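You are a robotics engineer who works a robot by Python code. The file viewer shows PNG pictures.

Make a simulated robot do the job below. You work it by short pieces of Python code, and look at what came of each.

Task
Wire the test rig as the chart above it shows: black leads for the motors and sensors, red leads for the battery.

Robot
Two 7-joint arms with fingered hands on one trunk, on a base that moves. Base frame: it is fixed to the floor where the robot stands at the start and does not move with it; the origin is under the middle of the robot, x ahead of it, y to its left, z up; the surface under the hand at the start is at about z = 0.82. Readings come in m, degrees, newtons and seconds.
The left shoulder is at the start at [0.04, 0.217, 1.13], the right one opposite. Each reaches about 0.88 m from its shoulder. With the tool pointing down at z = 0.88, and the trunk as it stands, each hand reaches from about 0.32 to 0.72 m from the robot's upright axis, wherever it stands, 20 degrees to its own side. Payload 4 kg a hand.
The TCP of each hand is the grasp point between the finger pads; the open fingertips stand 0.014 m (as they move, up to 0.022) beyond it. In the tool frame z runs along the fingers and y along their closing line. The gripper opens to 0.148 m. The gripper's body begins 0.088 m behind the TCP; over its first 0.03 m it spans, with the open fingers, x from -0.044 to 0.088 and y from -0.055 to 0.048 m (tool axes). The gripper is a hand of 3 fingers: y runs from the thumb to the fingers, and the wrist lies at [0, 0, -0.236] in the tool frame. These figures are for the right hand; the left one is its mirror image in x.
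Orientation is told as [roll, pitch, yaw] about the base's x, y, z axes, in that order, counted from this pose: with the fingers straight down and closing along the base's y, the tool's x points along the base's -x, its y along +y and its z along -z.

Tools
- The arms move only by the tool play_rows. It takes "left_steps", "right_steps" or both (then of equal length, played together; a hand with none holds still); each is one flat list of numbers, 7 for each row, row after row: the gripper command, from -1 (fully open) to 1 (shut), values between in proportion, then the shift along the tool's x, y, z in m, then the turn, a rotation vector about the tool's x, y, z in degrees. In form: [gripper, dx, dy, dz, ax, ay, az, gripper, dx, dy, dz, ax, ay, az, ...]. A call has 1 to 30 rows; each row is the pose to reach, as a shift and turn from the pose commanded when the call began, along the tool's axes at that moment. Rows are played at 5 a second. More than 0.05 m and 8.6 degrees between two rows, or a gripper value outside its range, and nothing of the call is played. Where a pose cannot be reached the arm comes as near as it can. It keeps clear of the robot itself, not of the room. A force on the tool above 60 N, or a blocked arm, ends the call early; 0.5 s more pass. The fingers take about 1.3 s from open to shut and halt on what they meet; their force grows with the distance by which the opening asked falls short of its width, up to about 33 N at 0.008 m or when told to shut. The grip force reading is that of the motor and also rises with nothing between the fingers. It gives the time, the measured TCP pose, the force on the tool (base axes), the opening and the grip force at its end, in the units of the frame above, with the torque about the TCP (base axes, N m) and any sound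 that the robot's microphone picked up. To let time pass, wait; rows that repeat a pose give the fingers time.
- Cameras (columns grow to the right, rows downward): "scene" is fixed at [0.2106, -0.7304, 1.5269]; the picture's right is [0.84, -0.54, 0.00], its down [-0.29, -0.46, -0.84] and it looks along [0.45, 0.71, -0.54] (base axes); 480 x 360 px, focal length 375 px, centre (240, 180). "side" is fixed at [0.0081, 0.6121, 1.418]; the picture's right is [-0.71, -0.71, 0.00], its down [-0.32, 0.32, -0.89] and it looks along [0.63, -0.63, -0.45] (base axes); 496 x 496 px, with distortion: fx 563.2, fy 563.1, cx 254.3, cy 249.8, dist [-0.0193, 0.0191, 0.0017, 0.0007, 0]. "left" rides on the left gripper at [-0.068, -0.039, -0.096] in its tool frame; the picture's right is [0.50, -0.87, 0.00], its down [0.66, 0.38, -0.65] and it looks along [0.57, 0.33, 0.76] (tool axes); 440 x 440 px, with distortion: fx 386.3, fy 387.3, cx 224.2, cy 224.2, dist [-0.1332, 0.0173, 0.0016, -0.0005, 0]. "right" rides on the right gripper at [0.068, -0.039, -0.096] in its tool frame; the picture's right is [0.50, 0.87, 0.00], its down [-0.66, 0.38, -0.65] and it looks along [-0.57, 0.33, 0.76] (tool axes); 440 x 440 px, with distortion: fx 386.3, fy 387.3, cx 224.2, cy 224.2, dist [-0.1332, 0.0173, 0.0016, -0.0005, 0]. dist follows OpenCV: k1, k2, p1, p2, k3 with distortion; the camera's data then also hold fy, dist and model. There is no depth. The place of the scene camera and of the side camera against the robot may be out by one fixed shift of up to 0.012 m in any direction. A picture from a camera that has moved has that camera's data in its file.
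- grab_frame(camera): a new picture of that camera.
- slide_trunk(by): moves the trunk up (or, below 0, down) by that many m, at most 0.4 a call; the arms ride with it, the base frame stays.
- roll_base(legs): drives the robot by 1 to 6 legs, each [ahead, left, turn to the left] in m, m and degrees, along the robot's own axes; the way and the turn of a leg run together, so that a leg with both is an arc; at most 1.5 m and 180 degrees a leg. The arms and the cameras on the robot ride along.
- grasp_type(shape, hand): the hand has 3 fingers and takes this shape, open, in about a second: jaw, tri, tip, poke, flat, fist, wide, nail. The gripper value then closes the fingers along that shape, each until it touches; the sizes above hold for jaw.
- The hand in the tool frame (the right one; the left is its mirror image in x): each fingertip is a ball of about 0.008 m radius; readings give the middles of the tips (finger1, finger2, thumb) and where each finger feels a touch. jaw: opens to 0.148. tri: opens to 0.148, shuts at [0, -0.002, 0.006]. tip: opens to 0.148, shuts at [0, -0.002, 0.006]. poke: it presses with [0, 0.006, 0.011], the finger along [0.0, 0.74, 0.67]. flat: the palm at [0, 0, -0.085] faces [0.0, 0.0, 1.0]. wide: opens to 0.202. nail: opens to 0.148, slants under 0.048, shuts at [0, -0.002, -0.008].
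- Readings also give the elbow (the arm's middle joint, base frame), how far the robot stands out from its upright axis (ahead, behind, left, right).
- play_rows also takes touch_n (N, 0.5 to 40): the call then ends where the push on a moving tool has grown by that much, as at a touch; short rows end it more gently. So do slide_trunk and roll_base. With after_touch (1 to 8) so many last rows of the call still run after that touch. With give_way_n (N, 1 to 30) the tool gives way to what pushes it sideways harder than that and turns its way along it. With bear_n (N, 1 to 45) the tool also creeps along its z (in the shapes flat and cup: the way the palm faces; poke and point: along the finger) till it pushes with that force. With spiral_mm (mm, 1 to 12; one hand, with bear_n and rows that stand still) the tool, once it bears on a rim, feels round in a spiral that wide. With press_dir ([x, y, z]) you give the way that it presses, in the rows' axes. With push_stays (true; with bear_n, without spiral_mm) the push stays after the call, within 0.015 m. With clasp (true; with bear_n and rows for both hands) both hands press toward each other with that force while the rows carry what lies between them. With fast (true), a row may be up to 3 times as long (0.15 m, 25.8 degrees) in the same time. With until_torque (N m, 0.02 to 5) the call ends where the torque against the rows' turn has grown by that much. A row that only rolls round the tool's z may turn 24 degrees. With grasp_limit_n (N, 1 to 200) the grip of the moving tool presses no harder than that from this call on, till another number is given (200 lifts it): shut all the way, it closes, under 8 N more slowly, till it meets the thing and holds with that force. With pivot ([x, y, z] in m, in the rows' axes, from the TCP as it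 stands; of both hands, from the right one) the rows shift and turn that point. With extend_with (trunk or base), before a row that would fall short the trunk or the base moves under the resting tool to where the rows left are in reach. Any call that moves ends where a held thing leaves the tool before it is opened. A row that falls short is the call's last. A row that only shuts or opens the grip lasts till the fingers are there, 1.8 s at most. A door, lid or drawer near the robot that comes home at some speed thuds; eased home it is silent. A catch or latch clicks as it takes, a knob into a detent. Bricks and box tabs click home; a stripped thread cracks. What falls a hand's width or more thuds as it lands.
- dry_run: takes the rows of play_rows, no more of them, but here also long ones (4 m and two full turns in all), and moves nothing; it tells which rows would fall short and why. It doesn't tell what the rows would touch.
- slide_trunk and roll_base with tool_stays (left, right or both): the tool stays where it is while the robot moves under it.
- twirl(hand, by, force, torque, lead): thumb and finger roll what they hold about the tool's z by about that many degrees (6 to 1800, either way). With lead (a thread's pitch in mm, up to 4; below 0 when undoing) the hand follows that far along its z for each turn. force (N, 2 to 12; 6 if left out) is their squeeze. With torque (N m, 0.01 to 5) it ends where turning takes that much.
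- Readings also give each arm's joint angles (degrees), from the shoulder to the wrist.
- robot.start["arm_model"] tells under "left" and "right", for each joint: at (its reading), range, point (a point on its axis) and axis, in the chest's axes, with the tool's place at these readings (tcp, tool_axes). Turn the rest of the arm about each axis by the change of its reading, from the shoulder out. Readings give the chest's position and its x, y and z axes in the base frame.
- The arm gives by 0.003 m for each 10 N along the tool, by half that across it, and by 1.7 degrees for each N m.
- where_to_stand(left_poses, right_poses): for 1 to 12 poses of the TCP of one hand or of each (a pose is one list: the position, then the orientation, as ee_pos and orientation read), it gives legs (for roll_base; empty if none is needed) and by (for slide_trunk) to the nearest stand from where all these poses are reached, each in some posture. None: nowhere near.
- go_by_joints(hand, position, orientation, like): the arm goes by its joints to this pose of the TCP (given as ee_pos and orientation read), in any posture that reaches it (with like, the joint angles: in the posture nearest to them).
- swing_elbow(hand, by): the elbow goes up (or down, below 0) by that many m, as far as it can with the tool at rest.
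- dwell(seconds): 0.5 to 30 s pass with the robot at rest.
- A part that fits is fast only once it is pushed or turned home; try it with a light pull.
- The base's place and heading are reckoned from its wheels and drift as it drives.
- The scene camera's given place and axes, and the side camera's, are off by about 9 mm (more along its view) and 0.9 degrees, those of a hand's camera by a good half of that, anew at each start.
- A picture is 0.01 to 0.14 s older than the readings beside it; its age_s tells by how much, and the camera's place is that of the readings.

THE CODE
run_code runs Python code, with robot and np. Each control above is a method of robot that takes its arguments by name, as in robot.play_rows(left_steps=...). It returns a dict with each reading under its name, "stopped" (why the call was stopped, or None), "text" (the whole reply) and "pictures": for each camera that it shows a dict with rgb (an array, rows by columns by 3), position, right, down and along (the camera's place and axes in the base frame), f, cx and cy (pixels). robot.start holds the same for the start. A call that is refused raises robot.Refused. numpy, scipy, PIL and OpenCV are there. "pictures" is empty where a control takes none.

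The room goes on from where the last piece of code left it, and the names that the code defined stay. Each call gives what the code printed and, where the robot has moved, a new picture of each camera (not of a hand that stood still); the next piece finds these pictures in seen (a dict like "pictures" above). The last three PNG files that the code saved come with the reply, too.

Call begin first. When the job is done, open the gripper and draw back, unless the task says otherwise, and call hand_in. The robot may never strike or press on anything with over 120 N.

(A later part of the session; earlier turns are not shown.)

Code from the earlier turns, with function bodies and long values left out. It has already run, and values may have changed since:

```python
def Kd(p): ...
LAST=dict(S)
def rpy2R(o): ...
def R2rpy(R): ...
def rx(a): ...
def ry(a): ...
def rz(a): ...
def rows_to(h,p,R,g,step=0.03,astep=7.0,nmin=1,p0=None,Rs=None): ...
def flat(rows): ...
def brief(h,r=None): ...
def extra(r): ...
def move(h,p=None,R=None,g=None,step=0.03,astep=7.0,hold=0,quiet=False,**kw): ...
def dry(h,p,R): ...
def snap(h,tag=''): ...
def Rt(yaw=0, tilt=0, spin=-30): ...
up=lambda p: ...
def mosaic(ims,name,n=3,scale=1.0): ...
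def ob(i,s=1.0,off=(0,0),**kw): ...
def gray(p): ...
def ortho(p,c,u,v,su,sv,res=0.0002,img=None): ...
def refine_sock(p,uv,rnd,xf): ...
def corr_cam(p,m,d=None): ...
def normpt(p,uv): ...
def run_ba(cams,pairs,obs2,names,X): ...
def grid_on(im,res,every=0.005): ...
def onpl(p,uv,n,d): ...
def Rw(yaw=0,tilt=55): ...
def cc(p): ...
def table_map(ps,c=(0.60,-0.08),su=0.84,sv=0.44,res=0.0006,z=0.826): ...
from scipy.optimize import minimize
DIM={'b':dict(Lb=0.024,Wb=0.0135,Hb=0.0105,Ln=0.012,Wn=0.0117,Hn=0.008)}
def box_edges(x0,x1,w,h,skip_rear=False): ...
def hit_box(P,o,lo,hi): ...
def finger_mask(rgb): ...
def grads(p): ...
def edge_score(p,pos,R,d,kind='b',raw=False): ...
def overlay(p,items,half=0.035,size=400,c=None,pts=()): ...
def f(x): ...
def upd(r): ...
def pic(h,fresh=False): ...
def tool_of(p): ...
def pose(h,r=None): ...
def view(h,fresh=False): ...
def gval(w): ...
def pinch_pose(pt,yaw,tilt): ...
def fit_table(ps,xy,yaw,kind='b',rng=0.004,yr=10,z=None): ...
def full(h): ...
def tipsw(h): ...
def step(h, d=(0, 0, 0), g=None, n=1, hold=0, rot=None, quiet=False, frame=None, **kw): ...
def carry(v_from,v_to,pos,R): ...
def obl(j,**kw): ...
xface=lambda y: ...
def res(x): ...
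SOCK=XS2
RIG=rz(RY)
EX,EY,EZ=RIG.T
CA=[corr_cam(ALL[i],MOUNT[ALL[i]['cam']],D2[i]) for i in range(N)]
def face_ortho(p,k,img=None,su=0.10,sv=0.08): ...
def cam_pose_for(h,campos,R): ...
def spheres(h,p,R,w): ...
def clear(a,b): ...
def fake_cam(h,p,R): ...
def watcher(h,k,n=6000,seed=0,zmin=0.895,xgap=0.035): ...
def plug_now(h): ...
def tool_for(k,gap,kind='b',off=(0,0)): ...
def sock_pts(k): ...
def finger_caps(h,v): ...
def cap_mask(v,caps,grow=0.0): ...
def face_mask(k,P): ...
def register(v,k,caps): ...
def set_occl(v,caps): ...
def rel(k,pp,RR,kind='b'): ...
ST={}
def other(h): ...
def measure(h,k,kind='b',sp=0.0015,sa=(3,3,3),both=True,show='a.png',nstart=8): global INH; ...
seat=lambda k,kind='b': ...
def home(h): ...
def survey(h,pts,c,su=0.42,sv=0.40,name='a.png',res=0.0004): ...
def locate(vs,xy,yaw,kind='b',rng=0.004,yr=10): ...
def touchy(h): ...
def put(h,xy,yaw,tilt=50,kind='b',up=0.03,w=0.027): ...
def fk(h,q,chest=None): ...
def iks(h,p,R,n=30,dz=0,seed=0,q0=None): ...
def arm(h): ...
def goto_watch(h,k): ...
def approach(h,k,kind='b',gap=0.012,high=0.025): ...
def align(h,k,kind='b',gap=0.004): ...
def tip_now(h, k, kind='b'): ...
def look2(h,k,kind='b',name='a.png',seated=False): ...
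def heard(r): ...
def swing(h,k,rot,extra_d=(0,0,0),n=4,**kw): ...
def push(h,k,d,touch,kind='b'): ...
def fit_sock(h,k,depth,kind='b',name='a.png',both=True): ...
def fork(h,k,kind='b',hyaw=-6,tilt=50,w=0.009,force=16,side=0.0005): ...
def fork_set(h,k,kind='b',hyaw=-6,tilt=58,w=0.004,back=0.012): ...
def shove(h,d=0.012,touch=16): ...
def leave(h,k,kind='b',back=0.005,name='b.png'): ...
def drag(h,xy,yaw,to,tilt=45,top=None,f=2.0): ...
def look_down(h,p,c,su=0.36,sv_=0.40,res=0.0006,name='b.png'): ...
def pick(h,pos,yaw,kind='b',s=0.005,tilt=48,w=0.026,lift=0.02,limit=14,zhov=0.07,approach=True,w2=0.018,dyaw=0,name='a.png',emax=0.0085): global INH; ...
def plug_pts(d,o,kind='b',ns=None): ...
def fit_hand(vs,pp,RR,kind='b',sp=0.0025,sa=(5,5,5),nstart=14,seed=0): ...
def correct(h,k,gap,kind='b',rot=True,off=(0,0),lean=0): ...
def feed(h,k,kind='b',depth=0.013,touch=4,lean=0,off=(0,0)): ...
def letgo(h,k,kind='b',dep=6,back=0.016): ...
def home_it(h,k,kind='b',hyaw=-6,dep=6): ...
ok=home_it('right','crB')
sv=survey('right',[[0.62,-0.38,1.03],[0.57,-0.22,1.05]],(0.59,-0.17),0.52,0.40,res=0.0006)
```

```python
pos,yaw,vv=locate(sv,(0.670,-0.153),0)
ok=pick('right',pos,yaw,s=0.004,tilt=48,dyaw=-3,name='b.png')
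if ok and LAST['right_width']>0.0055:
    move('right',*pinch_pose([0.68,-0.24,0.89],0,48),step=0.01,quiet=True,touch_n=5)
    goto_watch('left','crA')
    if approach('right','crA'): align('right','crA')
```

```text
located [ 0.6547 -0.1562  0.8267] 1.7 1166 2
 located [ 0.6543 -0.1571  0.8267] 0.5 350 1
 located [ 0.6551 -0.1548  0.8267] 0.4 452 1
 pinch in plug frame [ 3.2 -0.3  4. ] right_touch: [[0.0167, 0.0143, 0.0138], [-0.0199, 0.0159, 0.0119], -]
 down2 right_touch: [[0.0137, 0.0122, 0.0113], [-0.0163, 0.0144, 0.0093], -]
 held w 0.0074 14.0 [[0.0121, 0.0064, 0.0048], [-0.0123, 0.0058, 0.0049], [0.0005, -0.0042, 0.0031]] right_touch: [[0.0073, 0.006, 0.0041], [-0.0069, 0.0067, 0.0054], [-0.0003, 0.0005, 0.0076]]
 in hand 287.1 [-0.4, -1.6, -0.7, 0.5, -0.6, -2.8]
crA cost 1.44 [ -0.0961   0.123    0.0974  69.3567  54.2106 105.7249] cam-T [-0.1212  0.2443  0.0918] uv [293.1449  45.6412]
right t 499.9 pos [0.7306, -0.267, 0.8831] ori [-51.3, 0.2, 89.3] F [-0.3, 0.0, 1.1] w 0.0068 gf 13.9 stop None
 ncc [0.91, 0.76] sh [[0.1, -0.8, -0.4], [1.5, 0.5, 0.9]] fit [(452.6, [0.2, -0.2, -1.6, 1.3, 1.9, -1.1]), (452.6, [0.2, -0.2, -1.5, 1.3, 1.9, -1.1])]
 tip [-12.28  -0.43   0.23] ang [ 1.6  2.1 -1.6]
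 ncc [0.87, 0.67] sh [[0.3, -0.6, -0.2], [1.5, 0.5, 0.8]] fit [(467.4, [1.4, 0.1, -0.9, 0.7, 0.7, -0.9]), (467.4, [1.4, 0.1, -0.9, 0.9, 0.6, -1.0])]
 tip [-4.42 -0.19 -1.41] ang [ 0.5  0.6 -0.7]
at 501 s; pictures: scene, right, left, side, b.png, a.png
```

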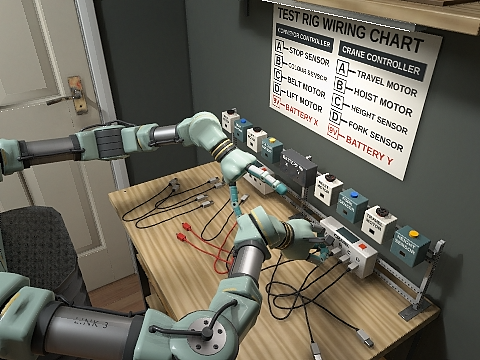

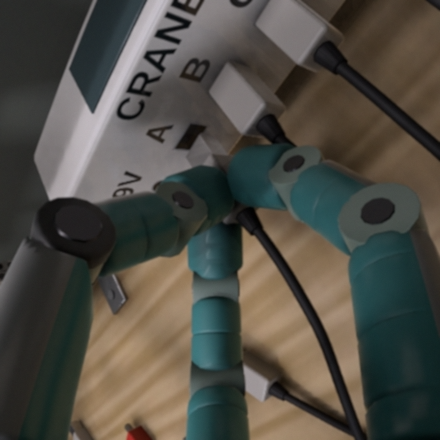

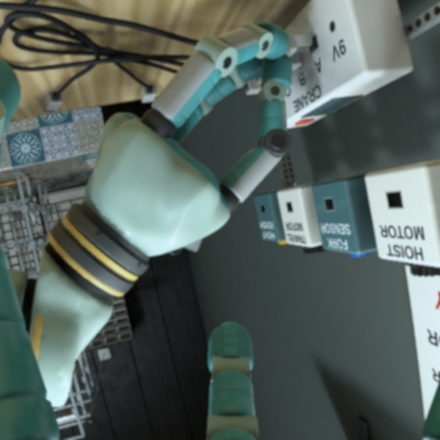

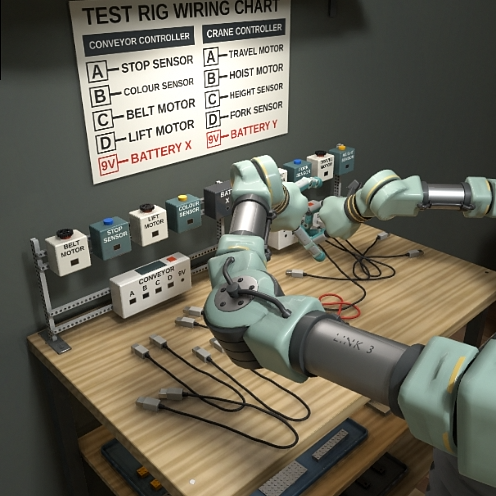

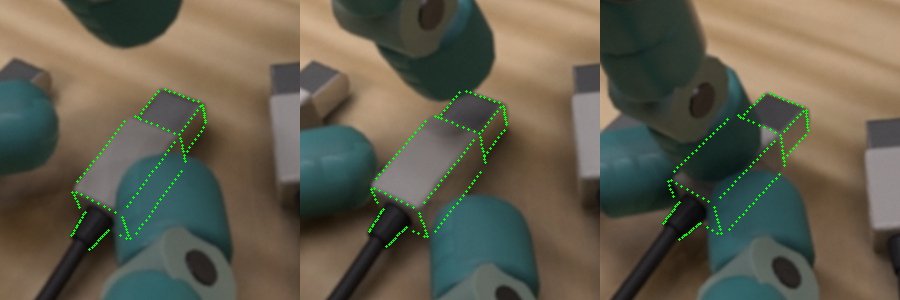

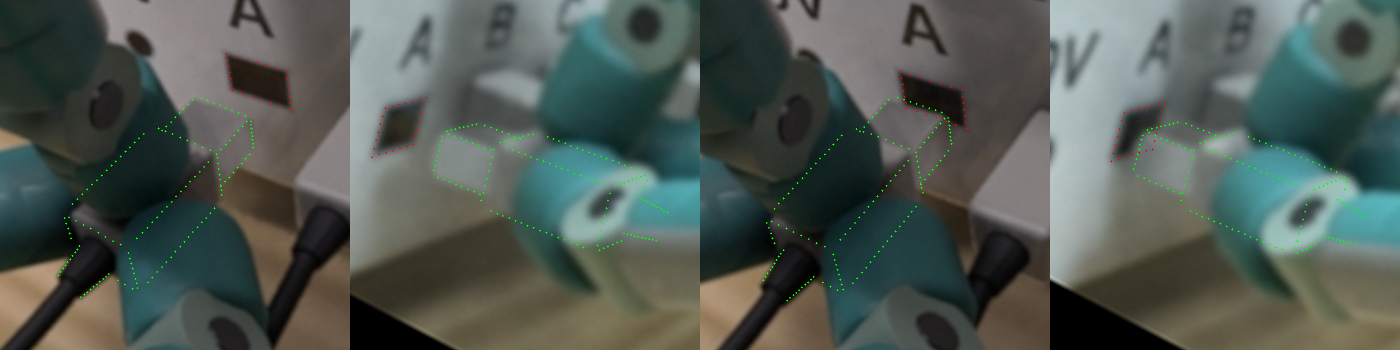

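```python
def settle(h,k,kind='b',tol=0.6,n=3,gap=0.0045):
    for i in range(n):
        if max(abs(ST['e'][1]),abs(ST['e'][2]))<tol: break
        correct(h,k,gap,kind,rot=False); measure(h,k,kind,sp=0.001,sa=(2,2,2),show=None,nstart=5)
settle('right','crA')
dep,r=feed('right','crA',lean=-3,touch=5)
if dep>3:
    ok=home_it('right','crA',dep=dep)
    if ok: leave('right','crA',back=0.007)
    else: look2('right','crA',seated=True,name='b.png')
else: look2('right','crA')
```

```text
ncc [0.85, 0.63] sh [[0.7, -0.2, 0.5], [1.5, 0.5, 0.8]] fit [(471.6, [-0.2, -0.1, 0.1, 0.4, -0.0, 0.0]), (471.6, [-0.2, -0.1, 0.1, 0.5, -0.0, 0.0])]
 tip [-4.03 -0.06  0.22] ang [ 1.1  0.5 -0.6]
 fed to [ 6.8  1.7 -0.5] F [-0.8, -0.4, 0.3] stopped [] right_touch: [[0.0069, 0.0046, 0.005], [-0.0073, 0.0047, 0.0057], [0.0005, 0.0025, 0.0066]]
 let go [0.0, 1.0, -0.3] None
 in socket: depth 9.8 pitch -0.3 yaw -5.5 roll -1.3 ncc [0.89, 0.68]
 fork set [-2.7, 0.8, 2.2] 1.9 [[0.0073, 0.0041, 0.0066], [-0.0093, 0.004, 0.0052], [0.0001, -0.0056, 0.0036]] right_touch: [[0.0012, 0.0042, 0.0083], [-0.0029, 0.0044, 0.0072], [-0.0001, -0.0059, 0.0115]]
 shove [ 7.7  0.7 -1.5] [-14.1, 0.6, 1.8]  [] [[0.0098, 0.0056, 0.0061], [-0.0095, 0.0083, 0.0065], [0.0004, -0.0064, 0.005]] right_touch: [[0.0064, 0.007, 0.0138], [-0.0071, 0.0085, 0.0136], [-0.0006, -0.0015, 0.0081]]
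at 519 s; pictures: scene, right, side, a.png, b.png
```

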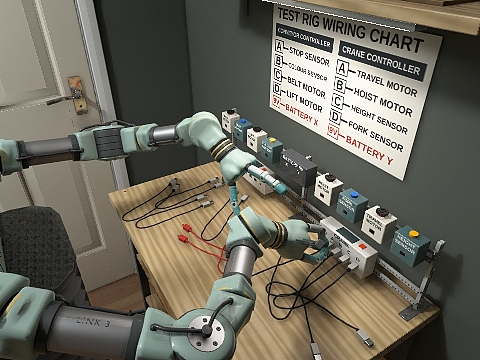

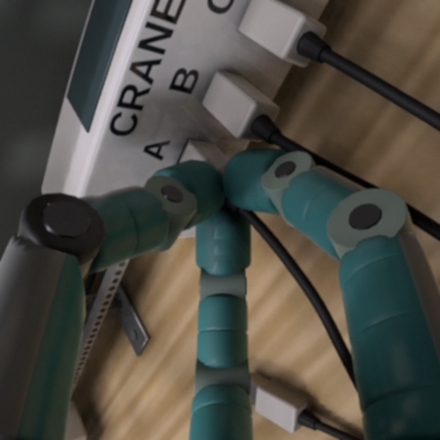

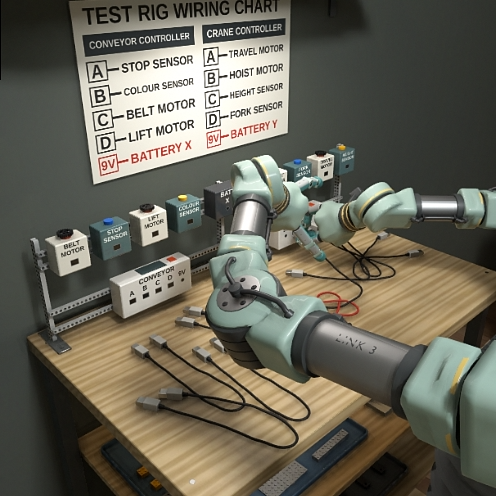

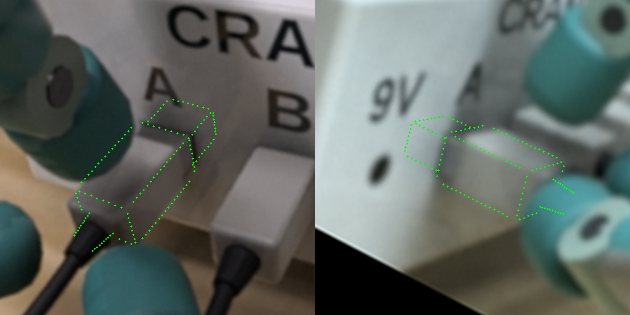

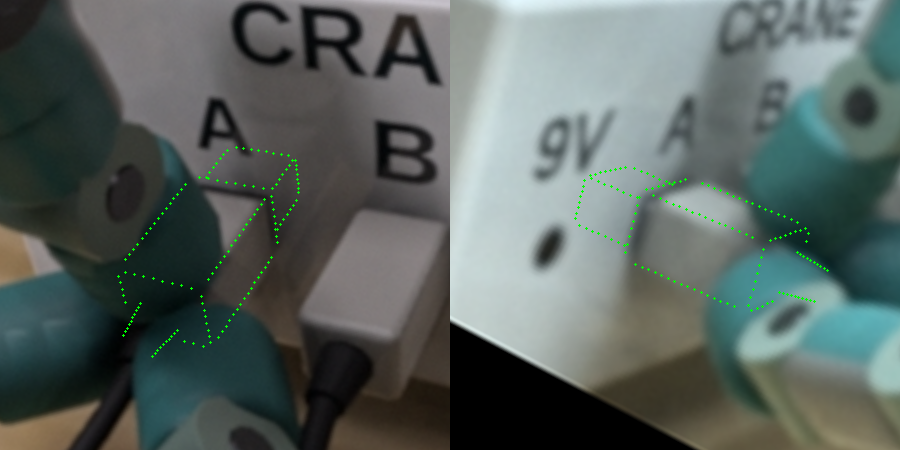

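```python
r=shove('right',0.003,8)
if heard(r): leave('right','crA',back=0.008)
else: look2('right','crA',seated=True,name='b.png')
```

```text
>> heard: snap
 shove [ 3.7 -0.9  1.5] [-15.0, 0.3, 1.6]  ['heard: snap'] [[0.0103, 0.0057, 0.0066], [-0.0095, 0.008, 0.0066], [0.0004, -0.0064, 0.005]] right_touch: [[0.0062, 0.0071, 0.0128], [-0.0073, 0.0068, 0.0122], [0.0002, -0.0015, 0.0091]]
 eased [-1.4, 1.2, -0.3]
 left [0.4, -0.4, -0.4] None
 in socket: depth 11.0 pitch -1.6 yaw 1.0 roll -3.7 ncc [0.93, 0.78]
at 527 s; pictures: scene, right, side, b.png
```

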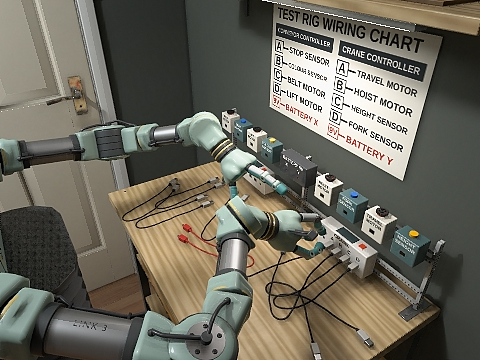

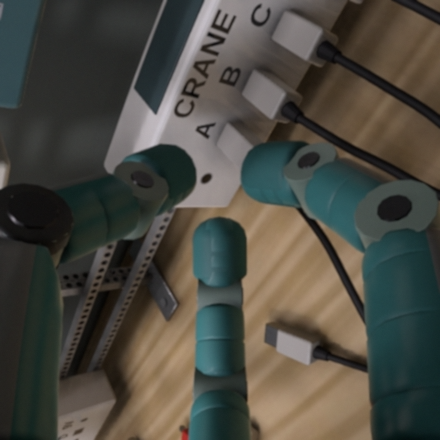

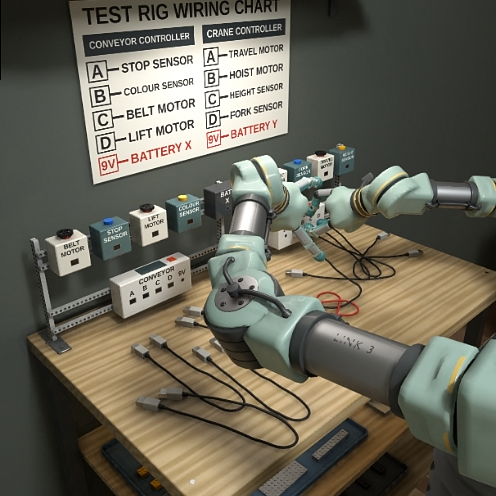

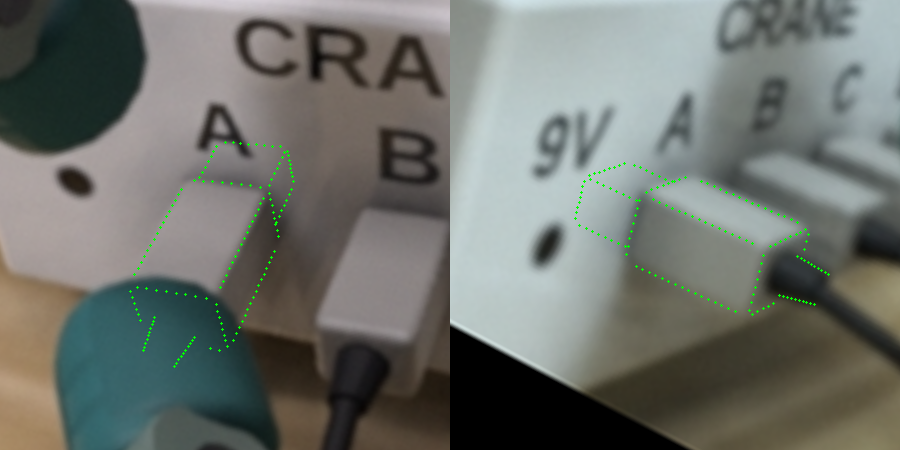

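```python
home('left')
move('right',[0.66,-0.28,1.0],Rw(0,45),quiet=True)
sv=survey('right',[[0.62,-0.34,1.03],[0.57,-0.20,1.05],[0.66,-0.15,0.95]],(0.59,-0.14),0.52,0.40,res=0.0006)
DIM['r']=dict(Lb=0.0235,Wb=0.015,Hb=0.012,Ln=0.0095,Wn=0.0055,Hn=0.0055)
vs=[CA[8],CA[9],CA[14],CA[17]]
ims=[grid_on(ortho(p,[0.676,-0.012,0.833],rz(25)@[0,-1,0],rz(25)@[-1,0,0],0.04,0.06,0.00015)[0],0.00015) for p in vs+[sv[2]]]
mosaic(ims,'b.png',5)
```

```text
at 536 s; pictures: scene, right, left, side, a.png, b.png
```

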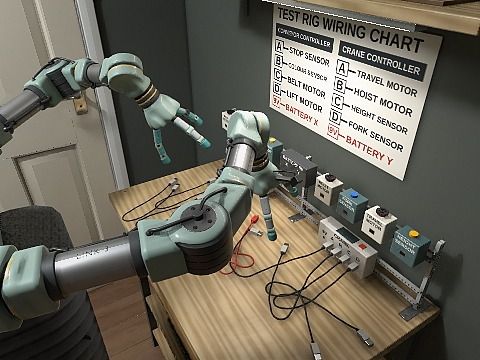

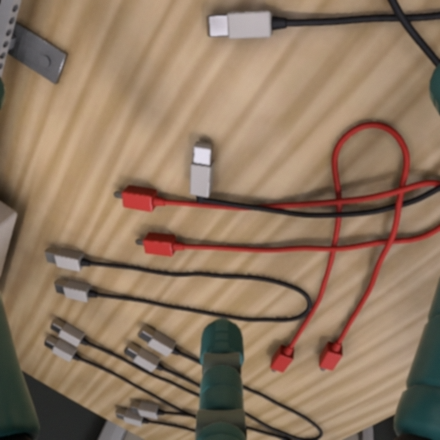

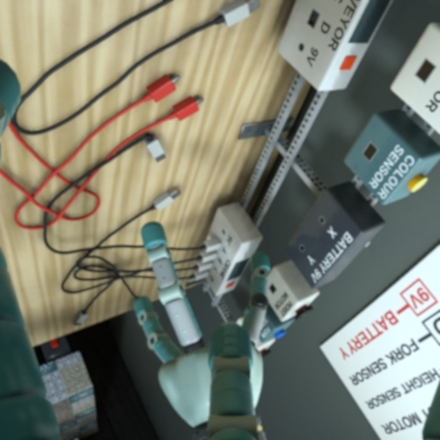

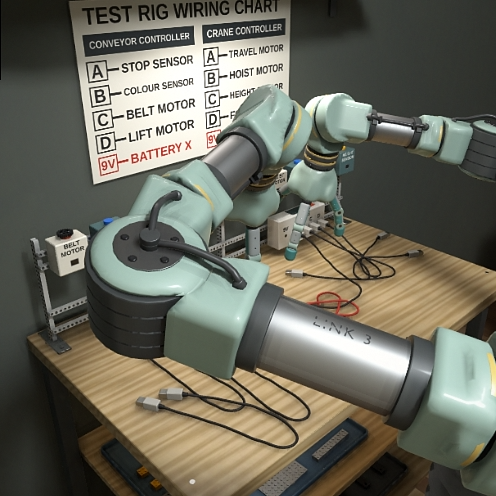

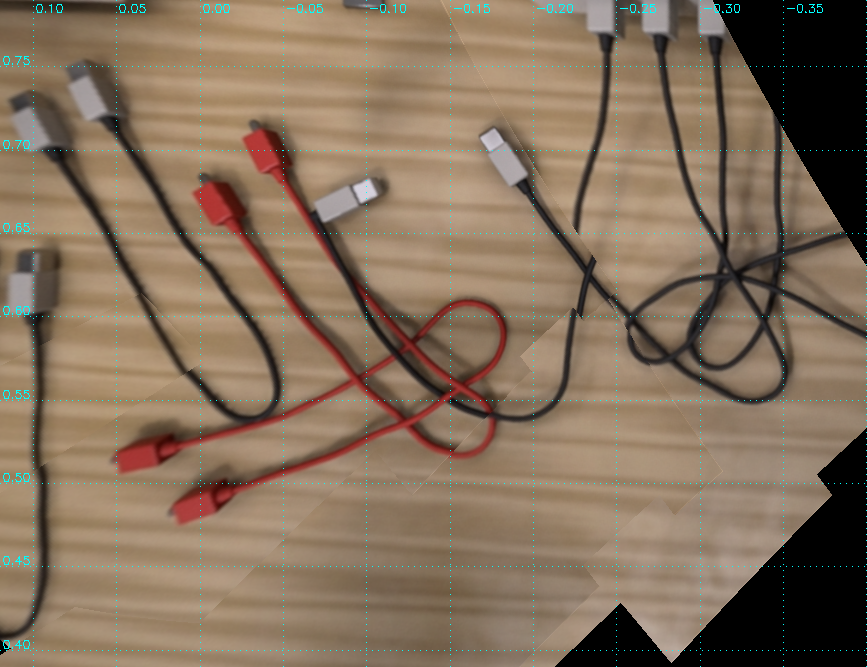

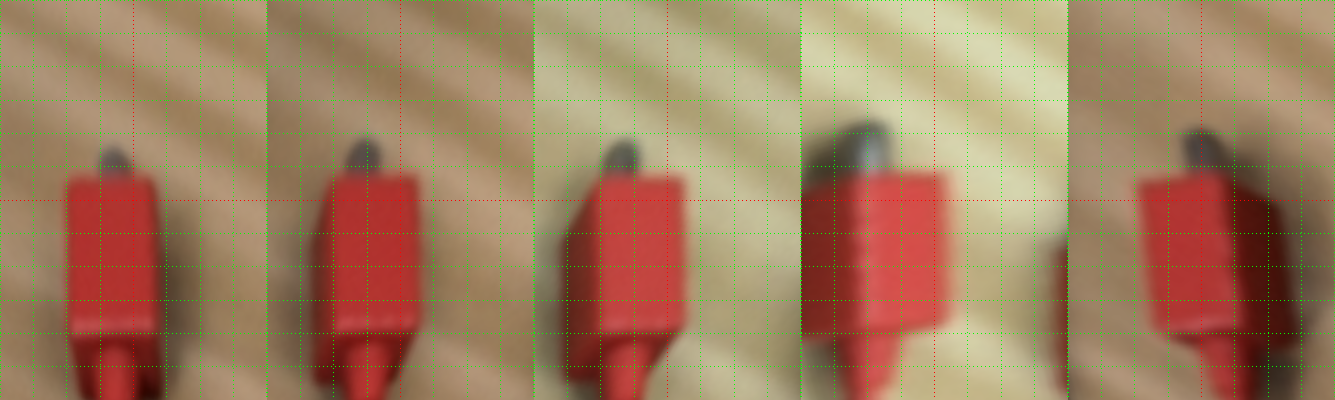

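```python
def f(x):
    d=dict(Lb=x[4]/1000,Wb=x[5]/1000,Hb=x[6]/1000,Ln=x[7]/1000,Wn=x[8]/1000,Hn=x[8]/1000)
    return -sum(edge_score(p,x[:3]/1000,rz(x[3]*2),d,'r') for p in vs)
for p in vs: set_occl(p,[])
c=np.array([0.676,-0.012,0.8275])+rz(25)@[-0.0195,0.003,0]
x0=np.array([*(c*1000),12.5,23,13,13,10,5])
s=minimize(f,x0,method='Powell',options=dict(xtol=1e-2,ftol=1e-4,direc=np.eye(9)*0.2),bounds=[(a-1.5,a+1.5) for a in x0]); print(s.x-x0,s.x,s.fun,f(x0))
x=s.x; d=dict(Lb=x[4]/1000,Wb=x[5]/1000,Hb=x[6]/1000,Ln=x[7]/1000,Wn=x[8]/1000,Hn=x[8]/1000)
mosaic([overlay(p,[(x[:3]/1000,rz(x[3]*2),d,'r')],0.028,300) for p in vs],'a.png',4)
vl=view('left',True)
mosaic([overlay(p,[],0.045,300,c=np.array([0.665,-0.08,0.83])) for p in [sv[1],sv[2],vl]],'b.png',3)
```

```text
[ 0.0921  0.464  -1.1465  0.2617  0.6132  0.226  -1.4993  0.826  -1.4412] [657.1512 -17.0581 826.3535  12.7617  23.6132  13.226   11.5007  10.826    3.5588] -2246.780561536888 -1970.037074601476
at 536 s; pictures: a.png, b.png
```

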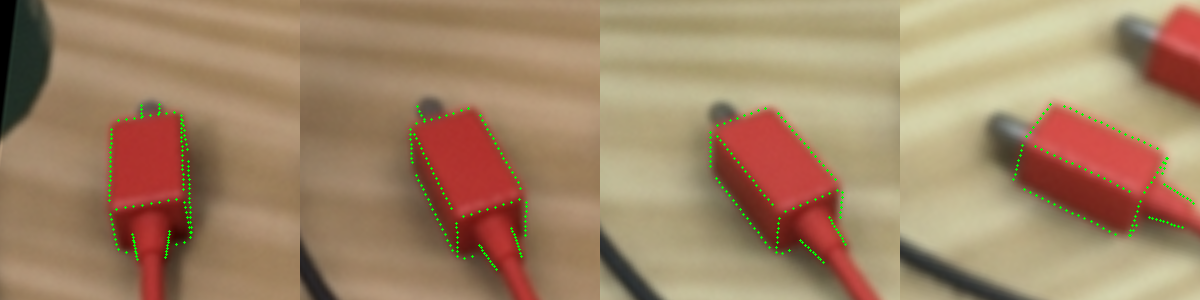

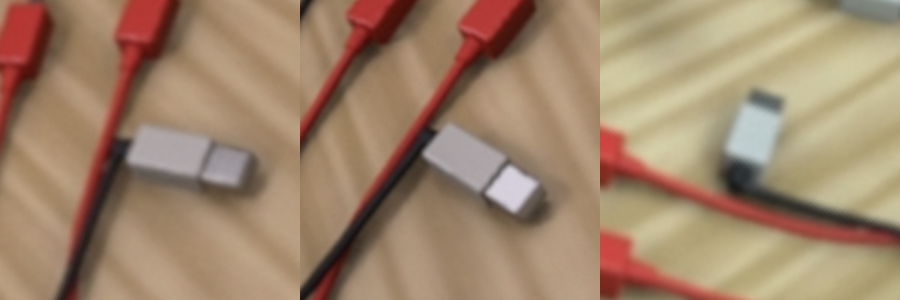

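```python
DIM['r']=dict(Lb=0.0235,Wb=0.0133,Hb=0.0115,Ln=0.0105,Wn=0.005,Hn=0.005)
_pp_b=plug_pts
def plug_pts(d,o,kind='b',ns=None):
    if kind=='b': return _pp_b(d,o,kind)
    d2=dict(d);d2['Wn']=d2['Hn']=0.001
    P,T,vis=_pp_b(d2,o,kind); keep=P[:,0]<=d['Lb']+1e-6; P,T,vis=P[keep],T[keep],vis[keep]
    r=d['Wn']/2; c=np.array([d['Lb']+d['Ln']-r,0,0]); a=np.array([0,-o[2],o[1]]);a=a/np.linalg.norm(a)
    u=(o-c)/np.linalg.norm(o-c); b=np.cross(a,u); b=b*np.sign(b[0])
    t=np.linspace(0.1,1,10)[:,None]; Q=[np.array([d['Lb'],0,0])+s*a*r+t*[d['Ln']-r,0,0] for s in(-1,1)]; TT=[np.tile([1.,0,0],(20,1))]
    an=np.linspace(0.2,np.pi-0.2,12)[:,None]; Q.append(c+r*(np.cos(an)*a+np.sin(an)*b)); TT.append(-np.sin(an)*a+np.cos(an)*b)
    Q=np.vstack(Q);e=0.0002
    return np.vstack([P,Q]),np.vstack([T]+TT),np.concatenate([vis,~hit_box(Q,o,[e,-d['Wb']/2+e,-d['Hb']/2+e],[d['Lb']-e,d['Wb']/2-e,d['Hb']/2-e])])
def f(x):
    d=dict(DIM['r']);d['Ln']=x[4]/1000;d['Wn']=x[5]/1000
    return -sum(edge_score(p,x[:3]/1000,rz(x[3]*2),d,'r') for p in vs)
x0=np.array([657.15,-17.06,826.4,12.76,10.5,5])
s=minimize(f,x0,method='Powell',options=dict(xtol=1e-2,ftol=1e-4,direc=np.eye(6)*0.2),bounds=[(a-1.5,a+1.5) for a in x0]); print(s.x)
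pos,yaw,vv=locate(sv[1:],(0.704,-0.038),27,'r')
ok=pick('right',pos,yaw,'r',s=0.004,tilt=44,w=0.024,name='b.png'); arm('right')
```

```text
[657.2184 -17.0429 826.4278  12.6816   9.9309   4.1181]
 located [ 0.6881 -0.0473  0.8267] 28.0 1275 2
 located [ 0.6885 -0.0468  0.8267] 26.4 480 1
 located [ 0.6881 -0.0472  0.8267] 27.4 493 1
 pinch in plug frame [ 3.   0.6 10.5] right_touch: [-, [-0.0314, 0.0228, -0.002], -]
bad place
right [72.5, 24.0, -74.7, 84.9, 67.9, -69.1, -124.9] elbow [0.3713, -0.3414, 0.999]
at 543 s; pictures: scene, right, side, b.png
```

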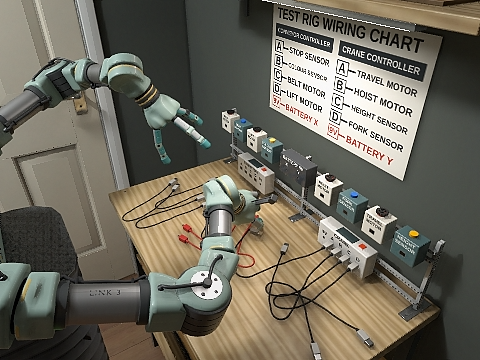

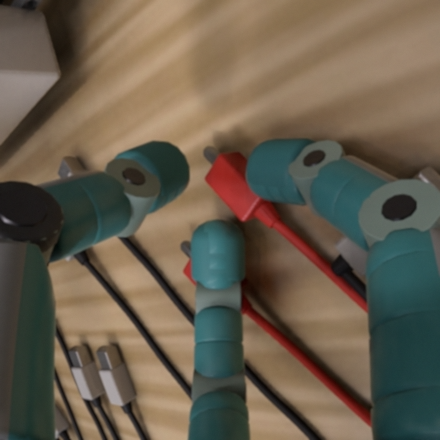

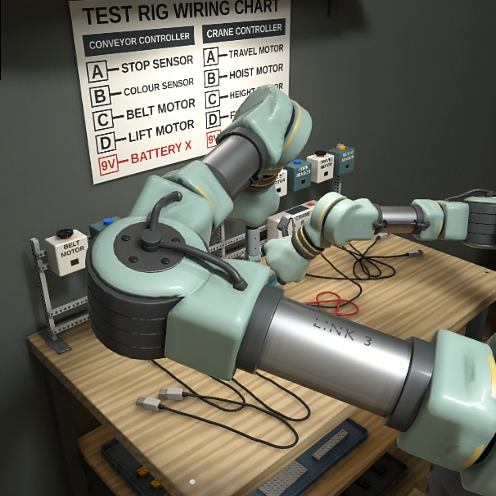

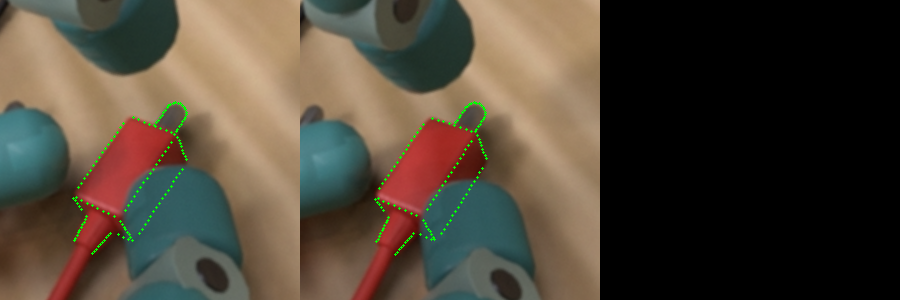

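```python
DIM['r'].update(Ln=0.010,Wn=0.0046,Hn=0.0046)
step('right',(0,0,0.03),n=5,quiet=True)
move('right',*pinch_pose([0.655,-0.035,0.86],25,44),step=0.01,quiet=True,hold=1)
pos,yaw,vv=locate([view('right')],(0.672,-0.010),27,'r',rng=0.005)
ok=pick('right',pos,yaw,'r',s=0.004,tilt=46,w=0.025,name='b.png',approach=False); arm('right')
```

```text
located [ 0.6563 -0.0182  0.8267] 33.5 547 1
 located [ 0.6581 -0.0186  0.8267] 32.3 459 1
 located [ 0.658  -0.0188  0.8267] 33.0 553 1
 pinch in plug frame [3.  1.8 2.1] right_touch: [[0.0137, 0.0133, 0.0151], [-0.0141, 0.0125, 0.0154], -]
 down2 right_touch: [[0.0103, 0.011, 0.0131], [-0.0123, 0.0106, 0.012], -]
 held w 0.0079 14.1 [[0.0117, 0.005, 0.0049], [-0.0123, 0.0051, 0.0051], [-0.0002, -0.0057, 0.0033]] right_touch: [[0.0069, 0.0052, 0.0053], [-0.0077, 0.0046, 0.005], [0.0, -0.0004, 0.0064]]
 in hand 310.5 [1.4, 0.6, -0.2, 3.1, -0.7, 1.1]
right [72.5, 25.0, -75.9, 92.0, 66.9, -68.5, -124.0] elbow [0.3696, -0.3472, 0.9953]
at 559 s; pictures: scene, right, side, b.png
```

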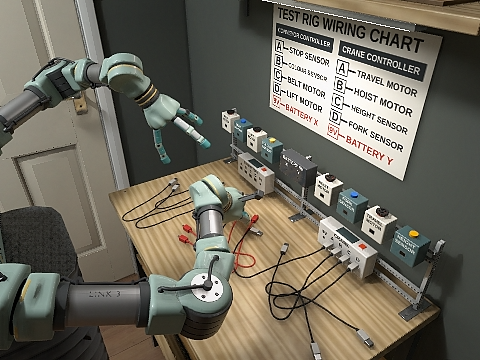

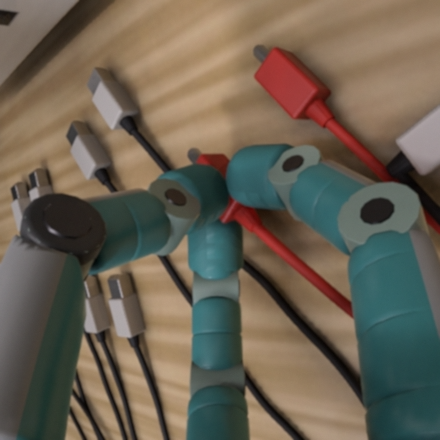

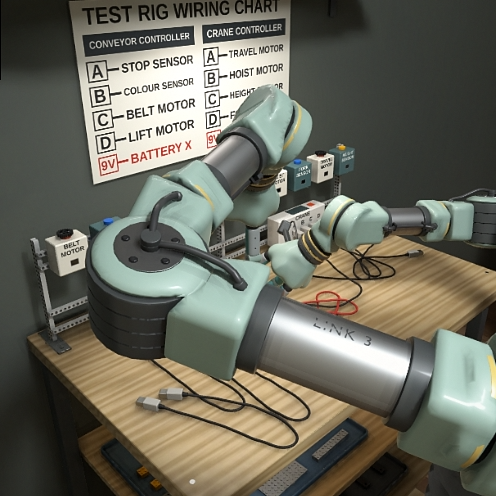

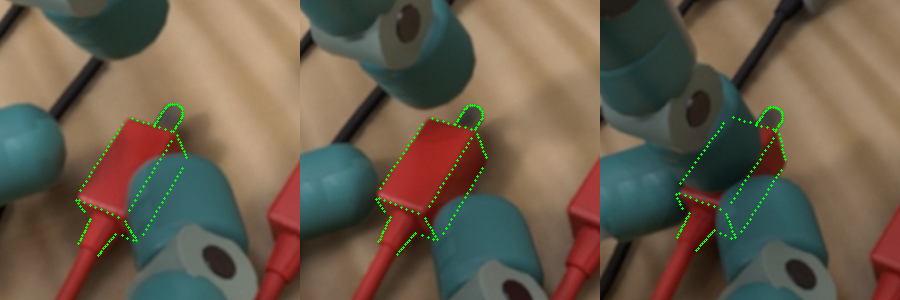

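```python
step('right',(0,0,0.05),n=6,quiet=True)
move('right',*pinch_pose([0.68,-0.22,0.90],0,48),step=0.012,astep=4,quiet=True,touch_n=5)
goto_watch('left','cr9')
if approach('right','cr9','r'): align('right','cr9','r'); settle('right','cr9','r',tol=0.45)
```

```text
cr9 cost 1.43 [ -0.0954   0.1211   0.0979  71.6833  54.3691 109.3265] cam-T [-0.1203  0.2424  0.0912] uv [301.6715  45.0427]
right t 577.3 pos [0.7303, -0.2408, 0.8807] ori [-49.2, 3.4, 87.5] F [0.1, 0.7, -0.6] w 0.0068 gf 14.2 stop None
 ncc [0.86, 0.77] sh [[1.0, -1.0, 0.3], [0.4, 0.1, 0.3]] fit [(468.7, [-1.4, -1.0, -0.3, 0.6, 2.2, -0.7]), (467.7, [-1.5, -1.0, -0.2, 0.7, 0.7, -1.4])]
 tip [-12.74  -1.8   -1.98] ang [ 0.3  2.3 -0.6]
 ncc [0.86, 0.67] sh [[0.9, -0.5, 0.5], [0.5, 0.2, 0.3]] fit [(461.0, [-0.2, -0.0, -0.2, -0.1, 1.4, 0.5]), (460.2, [-0.1, -0.2, -0.4, -1.2, 1.3, 0.1])]
 tip [-5.03  0.96  0.09] ang [-0.2  1.1  0.5]
 ncc [0.87, 0.66] sh [[-0.0, -0.6, -0.4], [0.5, 0.1, 0.3]] fit [(464.0, [0.3, 0.2, -0.4, -0.1, 0.8, 0.4]), (462.2, [0.4, 0.2, -0.5, -0.3, 0.8, 0.2])]
 tip [-3.46  0.37 -0.47] ang [-0.3  2.   0.9]
 ncc [0.89, 0.64] sh [[0.6, -0.6, 0.1], [0.5, 0.2, 0.3]] fit [(469.8, [0.6, 0.3, -0.8, -0.4, -0.0, -0.4]), (469.8, [0.6, 0.3, -0.8, -0.4, -0.0, -0.4])]
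 tip [-5.31 -0.81  0.12] ang [-0.7  2.   0.5]
 ncc [0.89, 0.65] sh [[0.5, -0.7, 0.1], [0.5, 0.2, 0.3]] fit [(476.0, [0.1, 0.1, -0.1, -0.1, -0.2, 0.0]), (476.0, [0.1, 0.1, -0.1, -0.0, -0.2, 0.0])]
 tip [-5.19 -0.94  0.06] ang [-0.7  1.8  0.5]
at 581 s; pictures: scene, right, left, side, a.png
```

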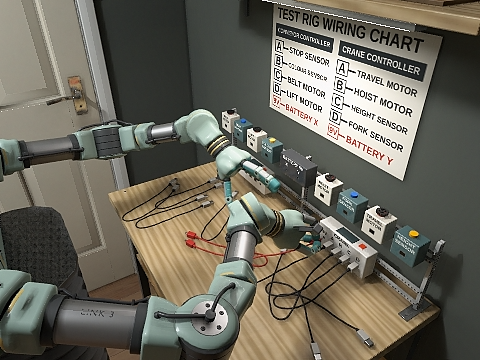

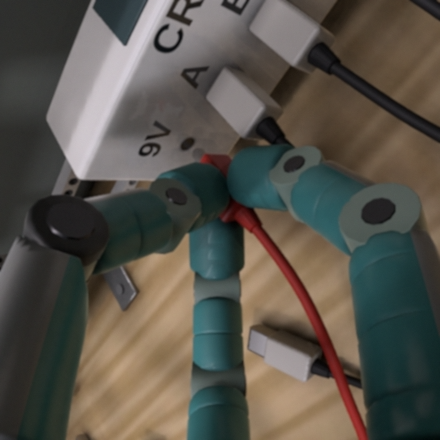

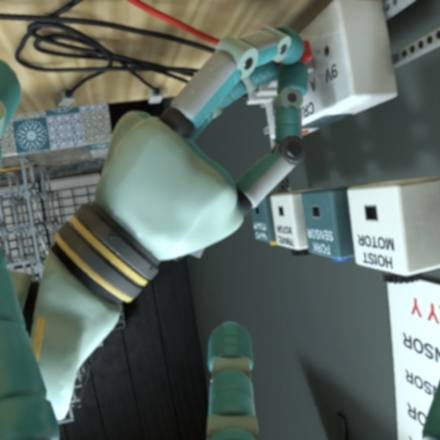

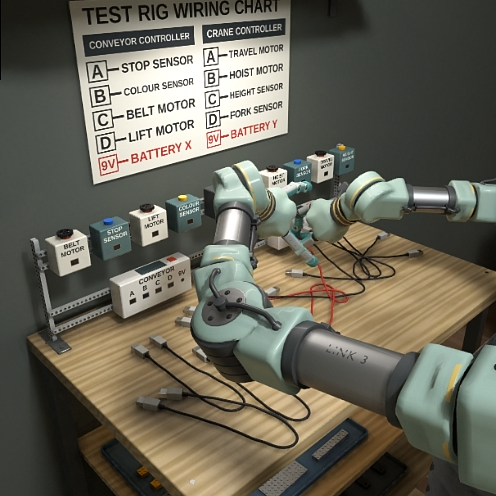

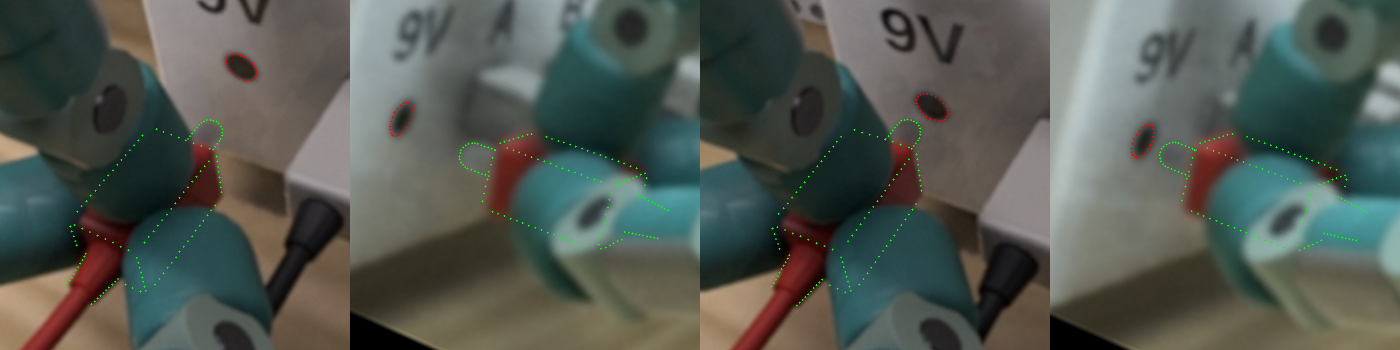

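```python
dep,r=feed('right','cr9','r',lean=-3,touch=5,depth=0.012,off=(-0.0003,0))
look2('right','cr9','r')
```

```text
fed to [4.8 1.2 0.2] F [-2.8, -0.7, 0.3] stopped [] right_touch: [[0.0075, 0.0062, 0.0053], [-0.0069, 0.0054, 0.0046], [0.0001, -0.0001, 0.0069]]
at 585 s; pictures: scene, right, side, a.png
```

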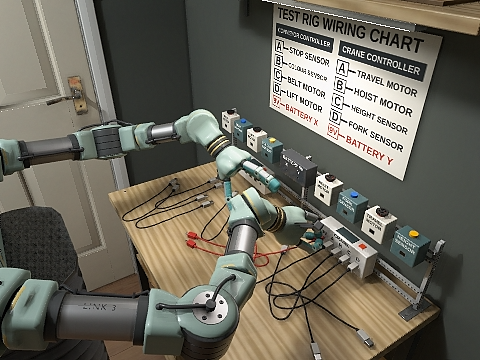

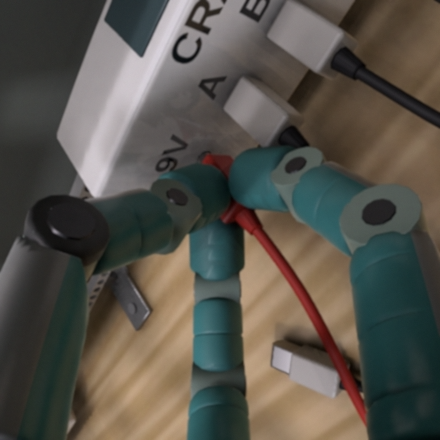

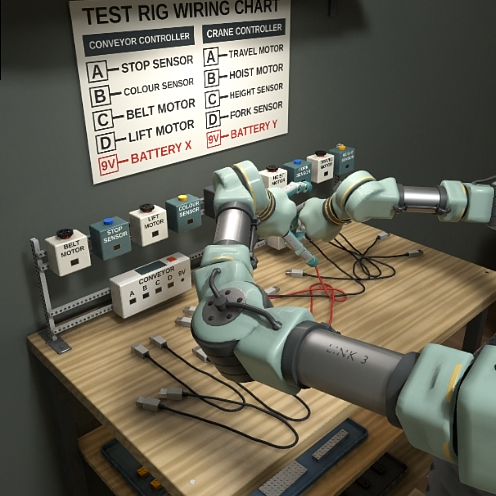

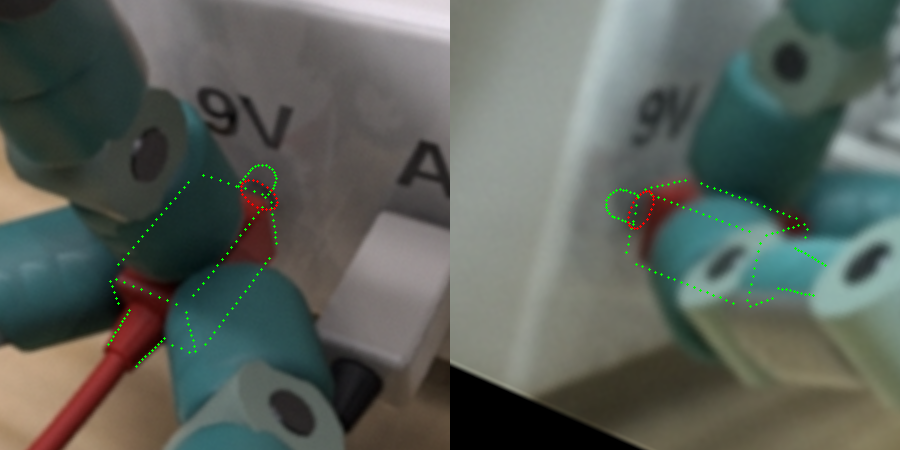

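```python
r=push('right','cr9',0.009,10,'r'); print(LAST['right_fingertips']); look2('right','cr9','r')
```

```text
>> heard: snap
 pushed to [10.8  0.3  1.3] F [-10.4, 0.7, 0.2]  ['heard: snap'] right_touch: [[0.0089, 0.0048, 0.0052], [-0.0073, 0.0065, 0.0054], [0.0001, 0.0019, 0.0057]]
[[0.012, 0.0057, 0.005], [-0.0122, 0.0064, 0.0054], [-0.0003, -0.0033, 0.0019]]
at 587 s; pictures: scene, right, side, a.png
```

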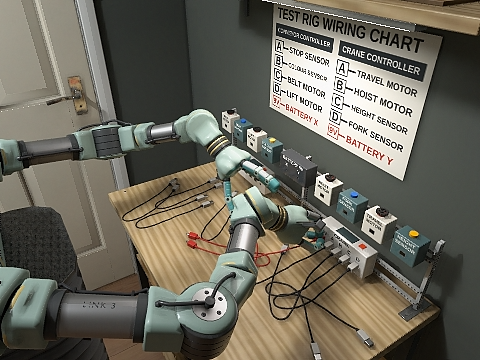

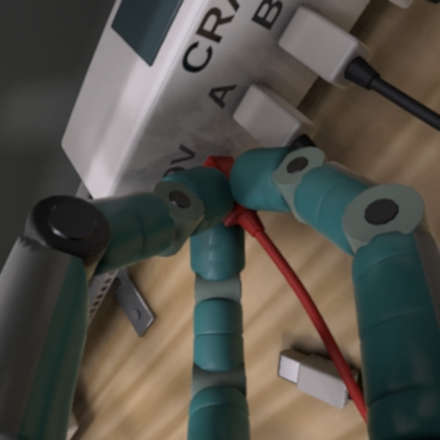

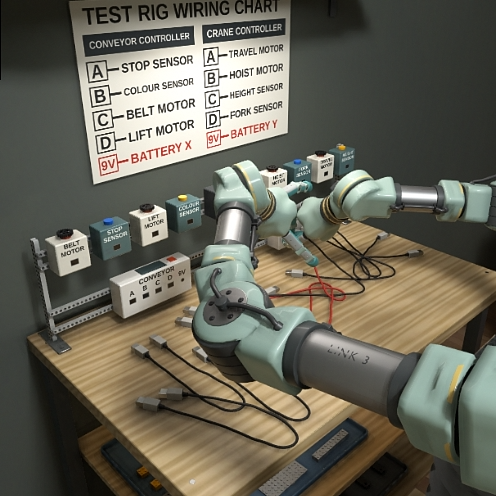

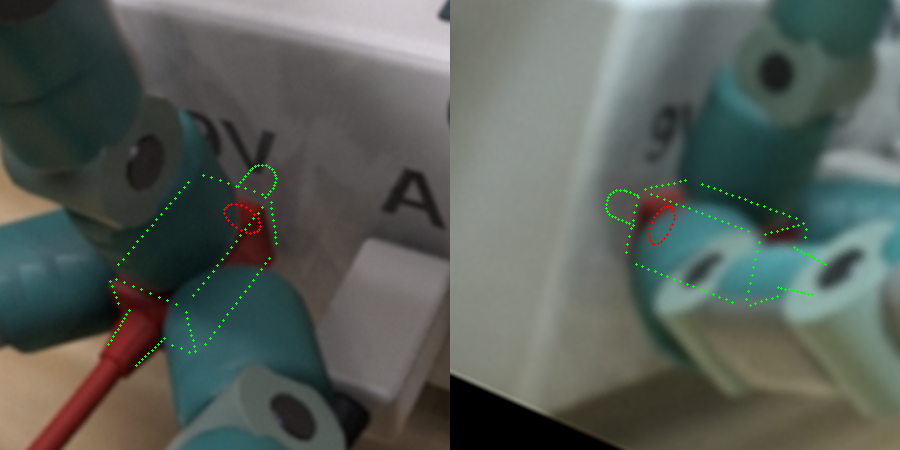

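```python
def meanF(h):
    return np.array(LAST.get(h+'_mean force',LAST[h+'_contact_force']))
def tug(h,fmax=2.0):
    tot=0
    for i in range(8):
        step(h,hold=3,quiet=True); F=meanF(h)@EX
        if F>fmax or tot>0.012: break
        d=float(np.clip((fmax+0.5-F)/3000,0.0007,0.003)); step(h,-EX*d,n=2,quiet=True); tot+=d
    print(' tug: back %.1f mm, pull %.1f N'%(tot*1000,F)); step(h,EX*0.001,n=1,hold=1,quiet=True)
    return F>fmax
tug('right')
leave('right','cr9','r',back=0.0005)
home('left')
move('right',[0.66,-0.26,1.0],Rw(0,45),quiet=True)
sv=survey('right',[[0.62,-0.32,1.03],[0.57,-0.18,1.05]],(0.59,-0.12),0.52,0.40,res=0.0006)
```

```text
tug: back 5.9 mm, pull 3.5 N
 eased [3.5, 0.7, -0.8]
 left [0.4, 0.8, 0.4] None
 in socket: depth 8.8 pitch 1.4 yaw -3.5 roll 0.3 ncc [0.89, 0.7]
at 609 s; pictures: scene, right, left, side, b.png, a.png
```

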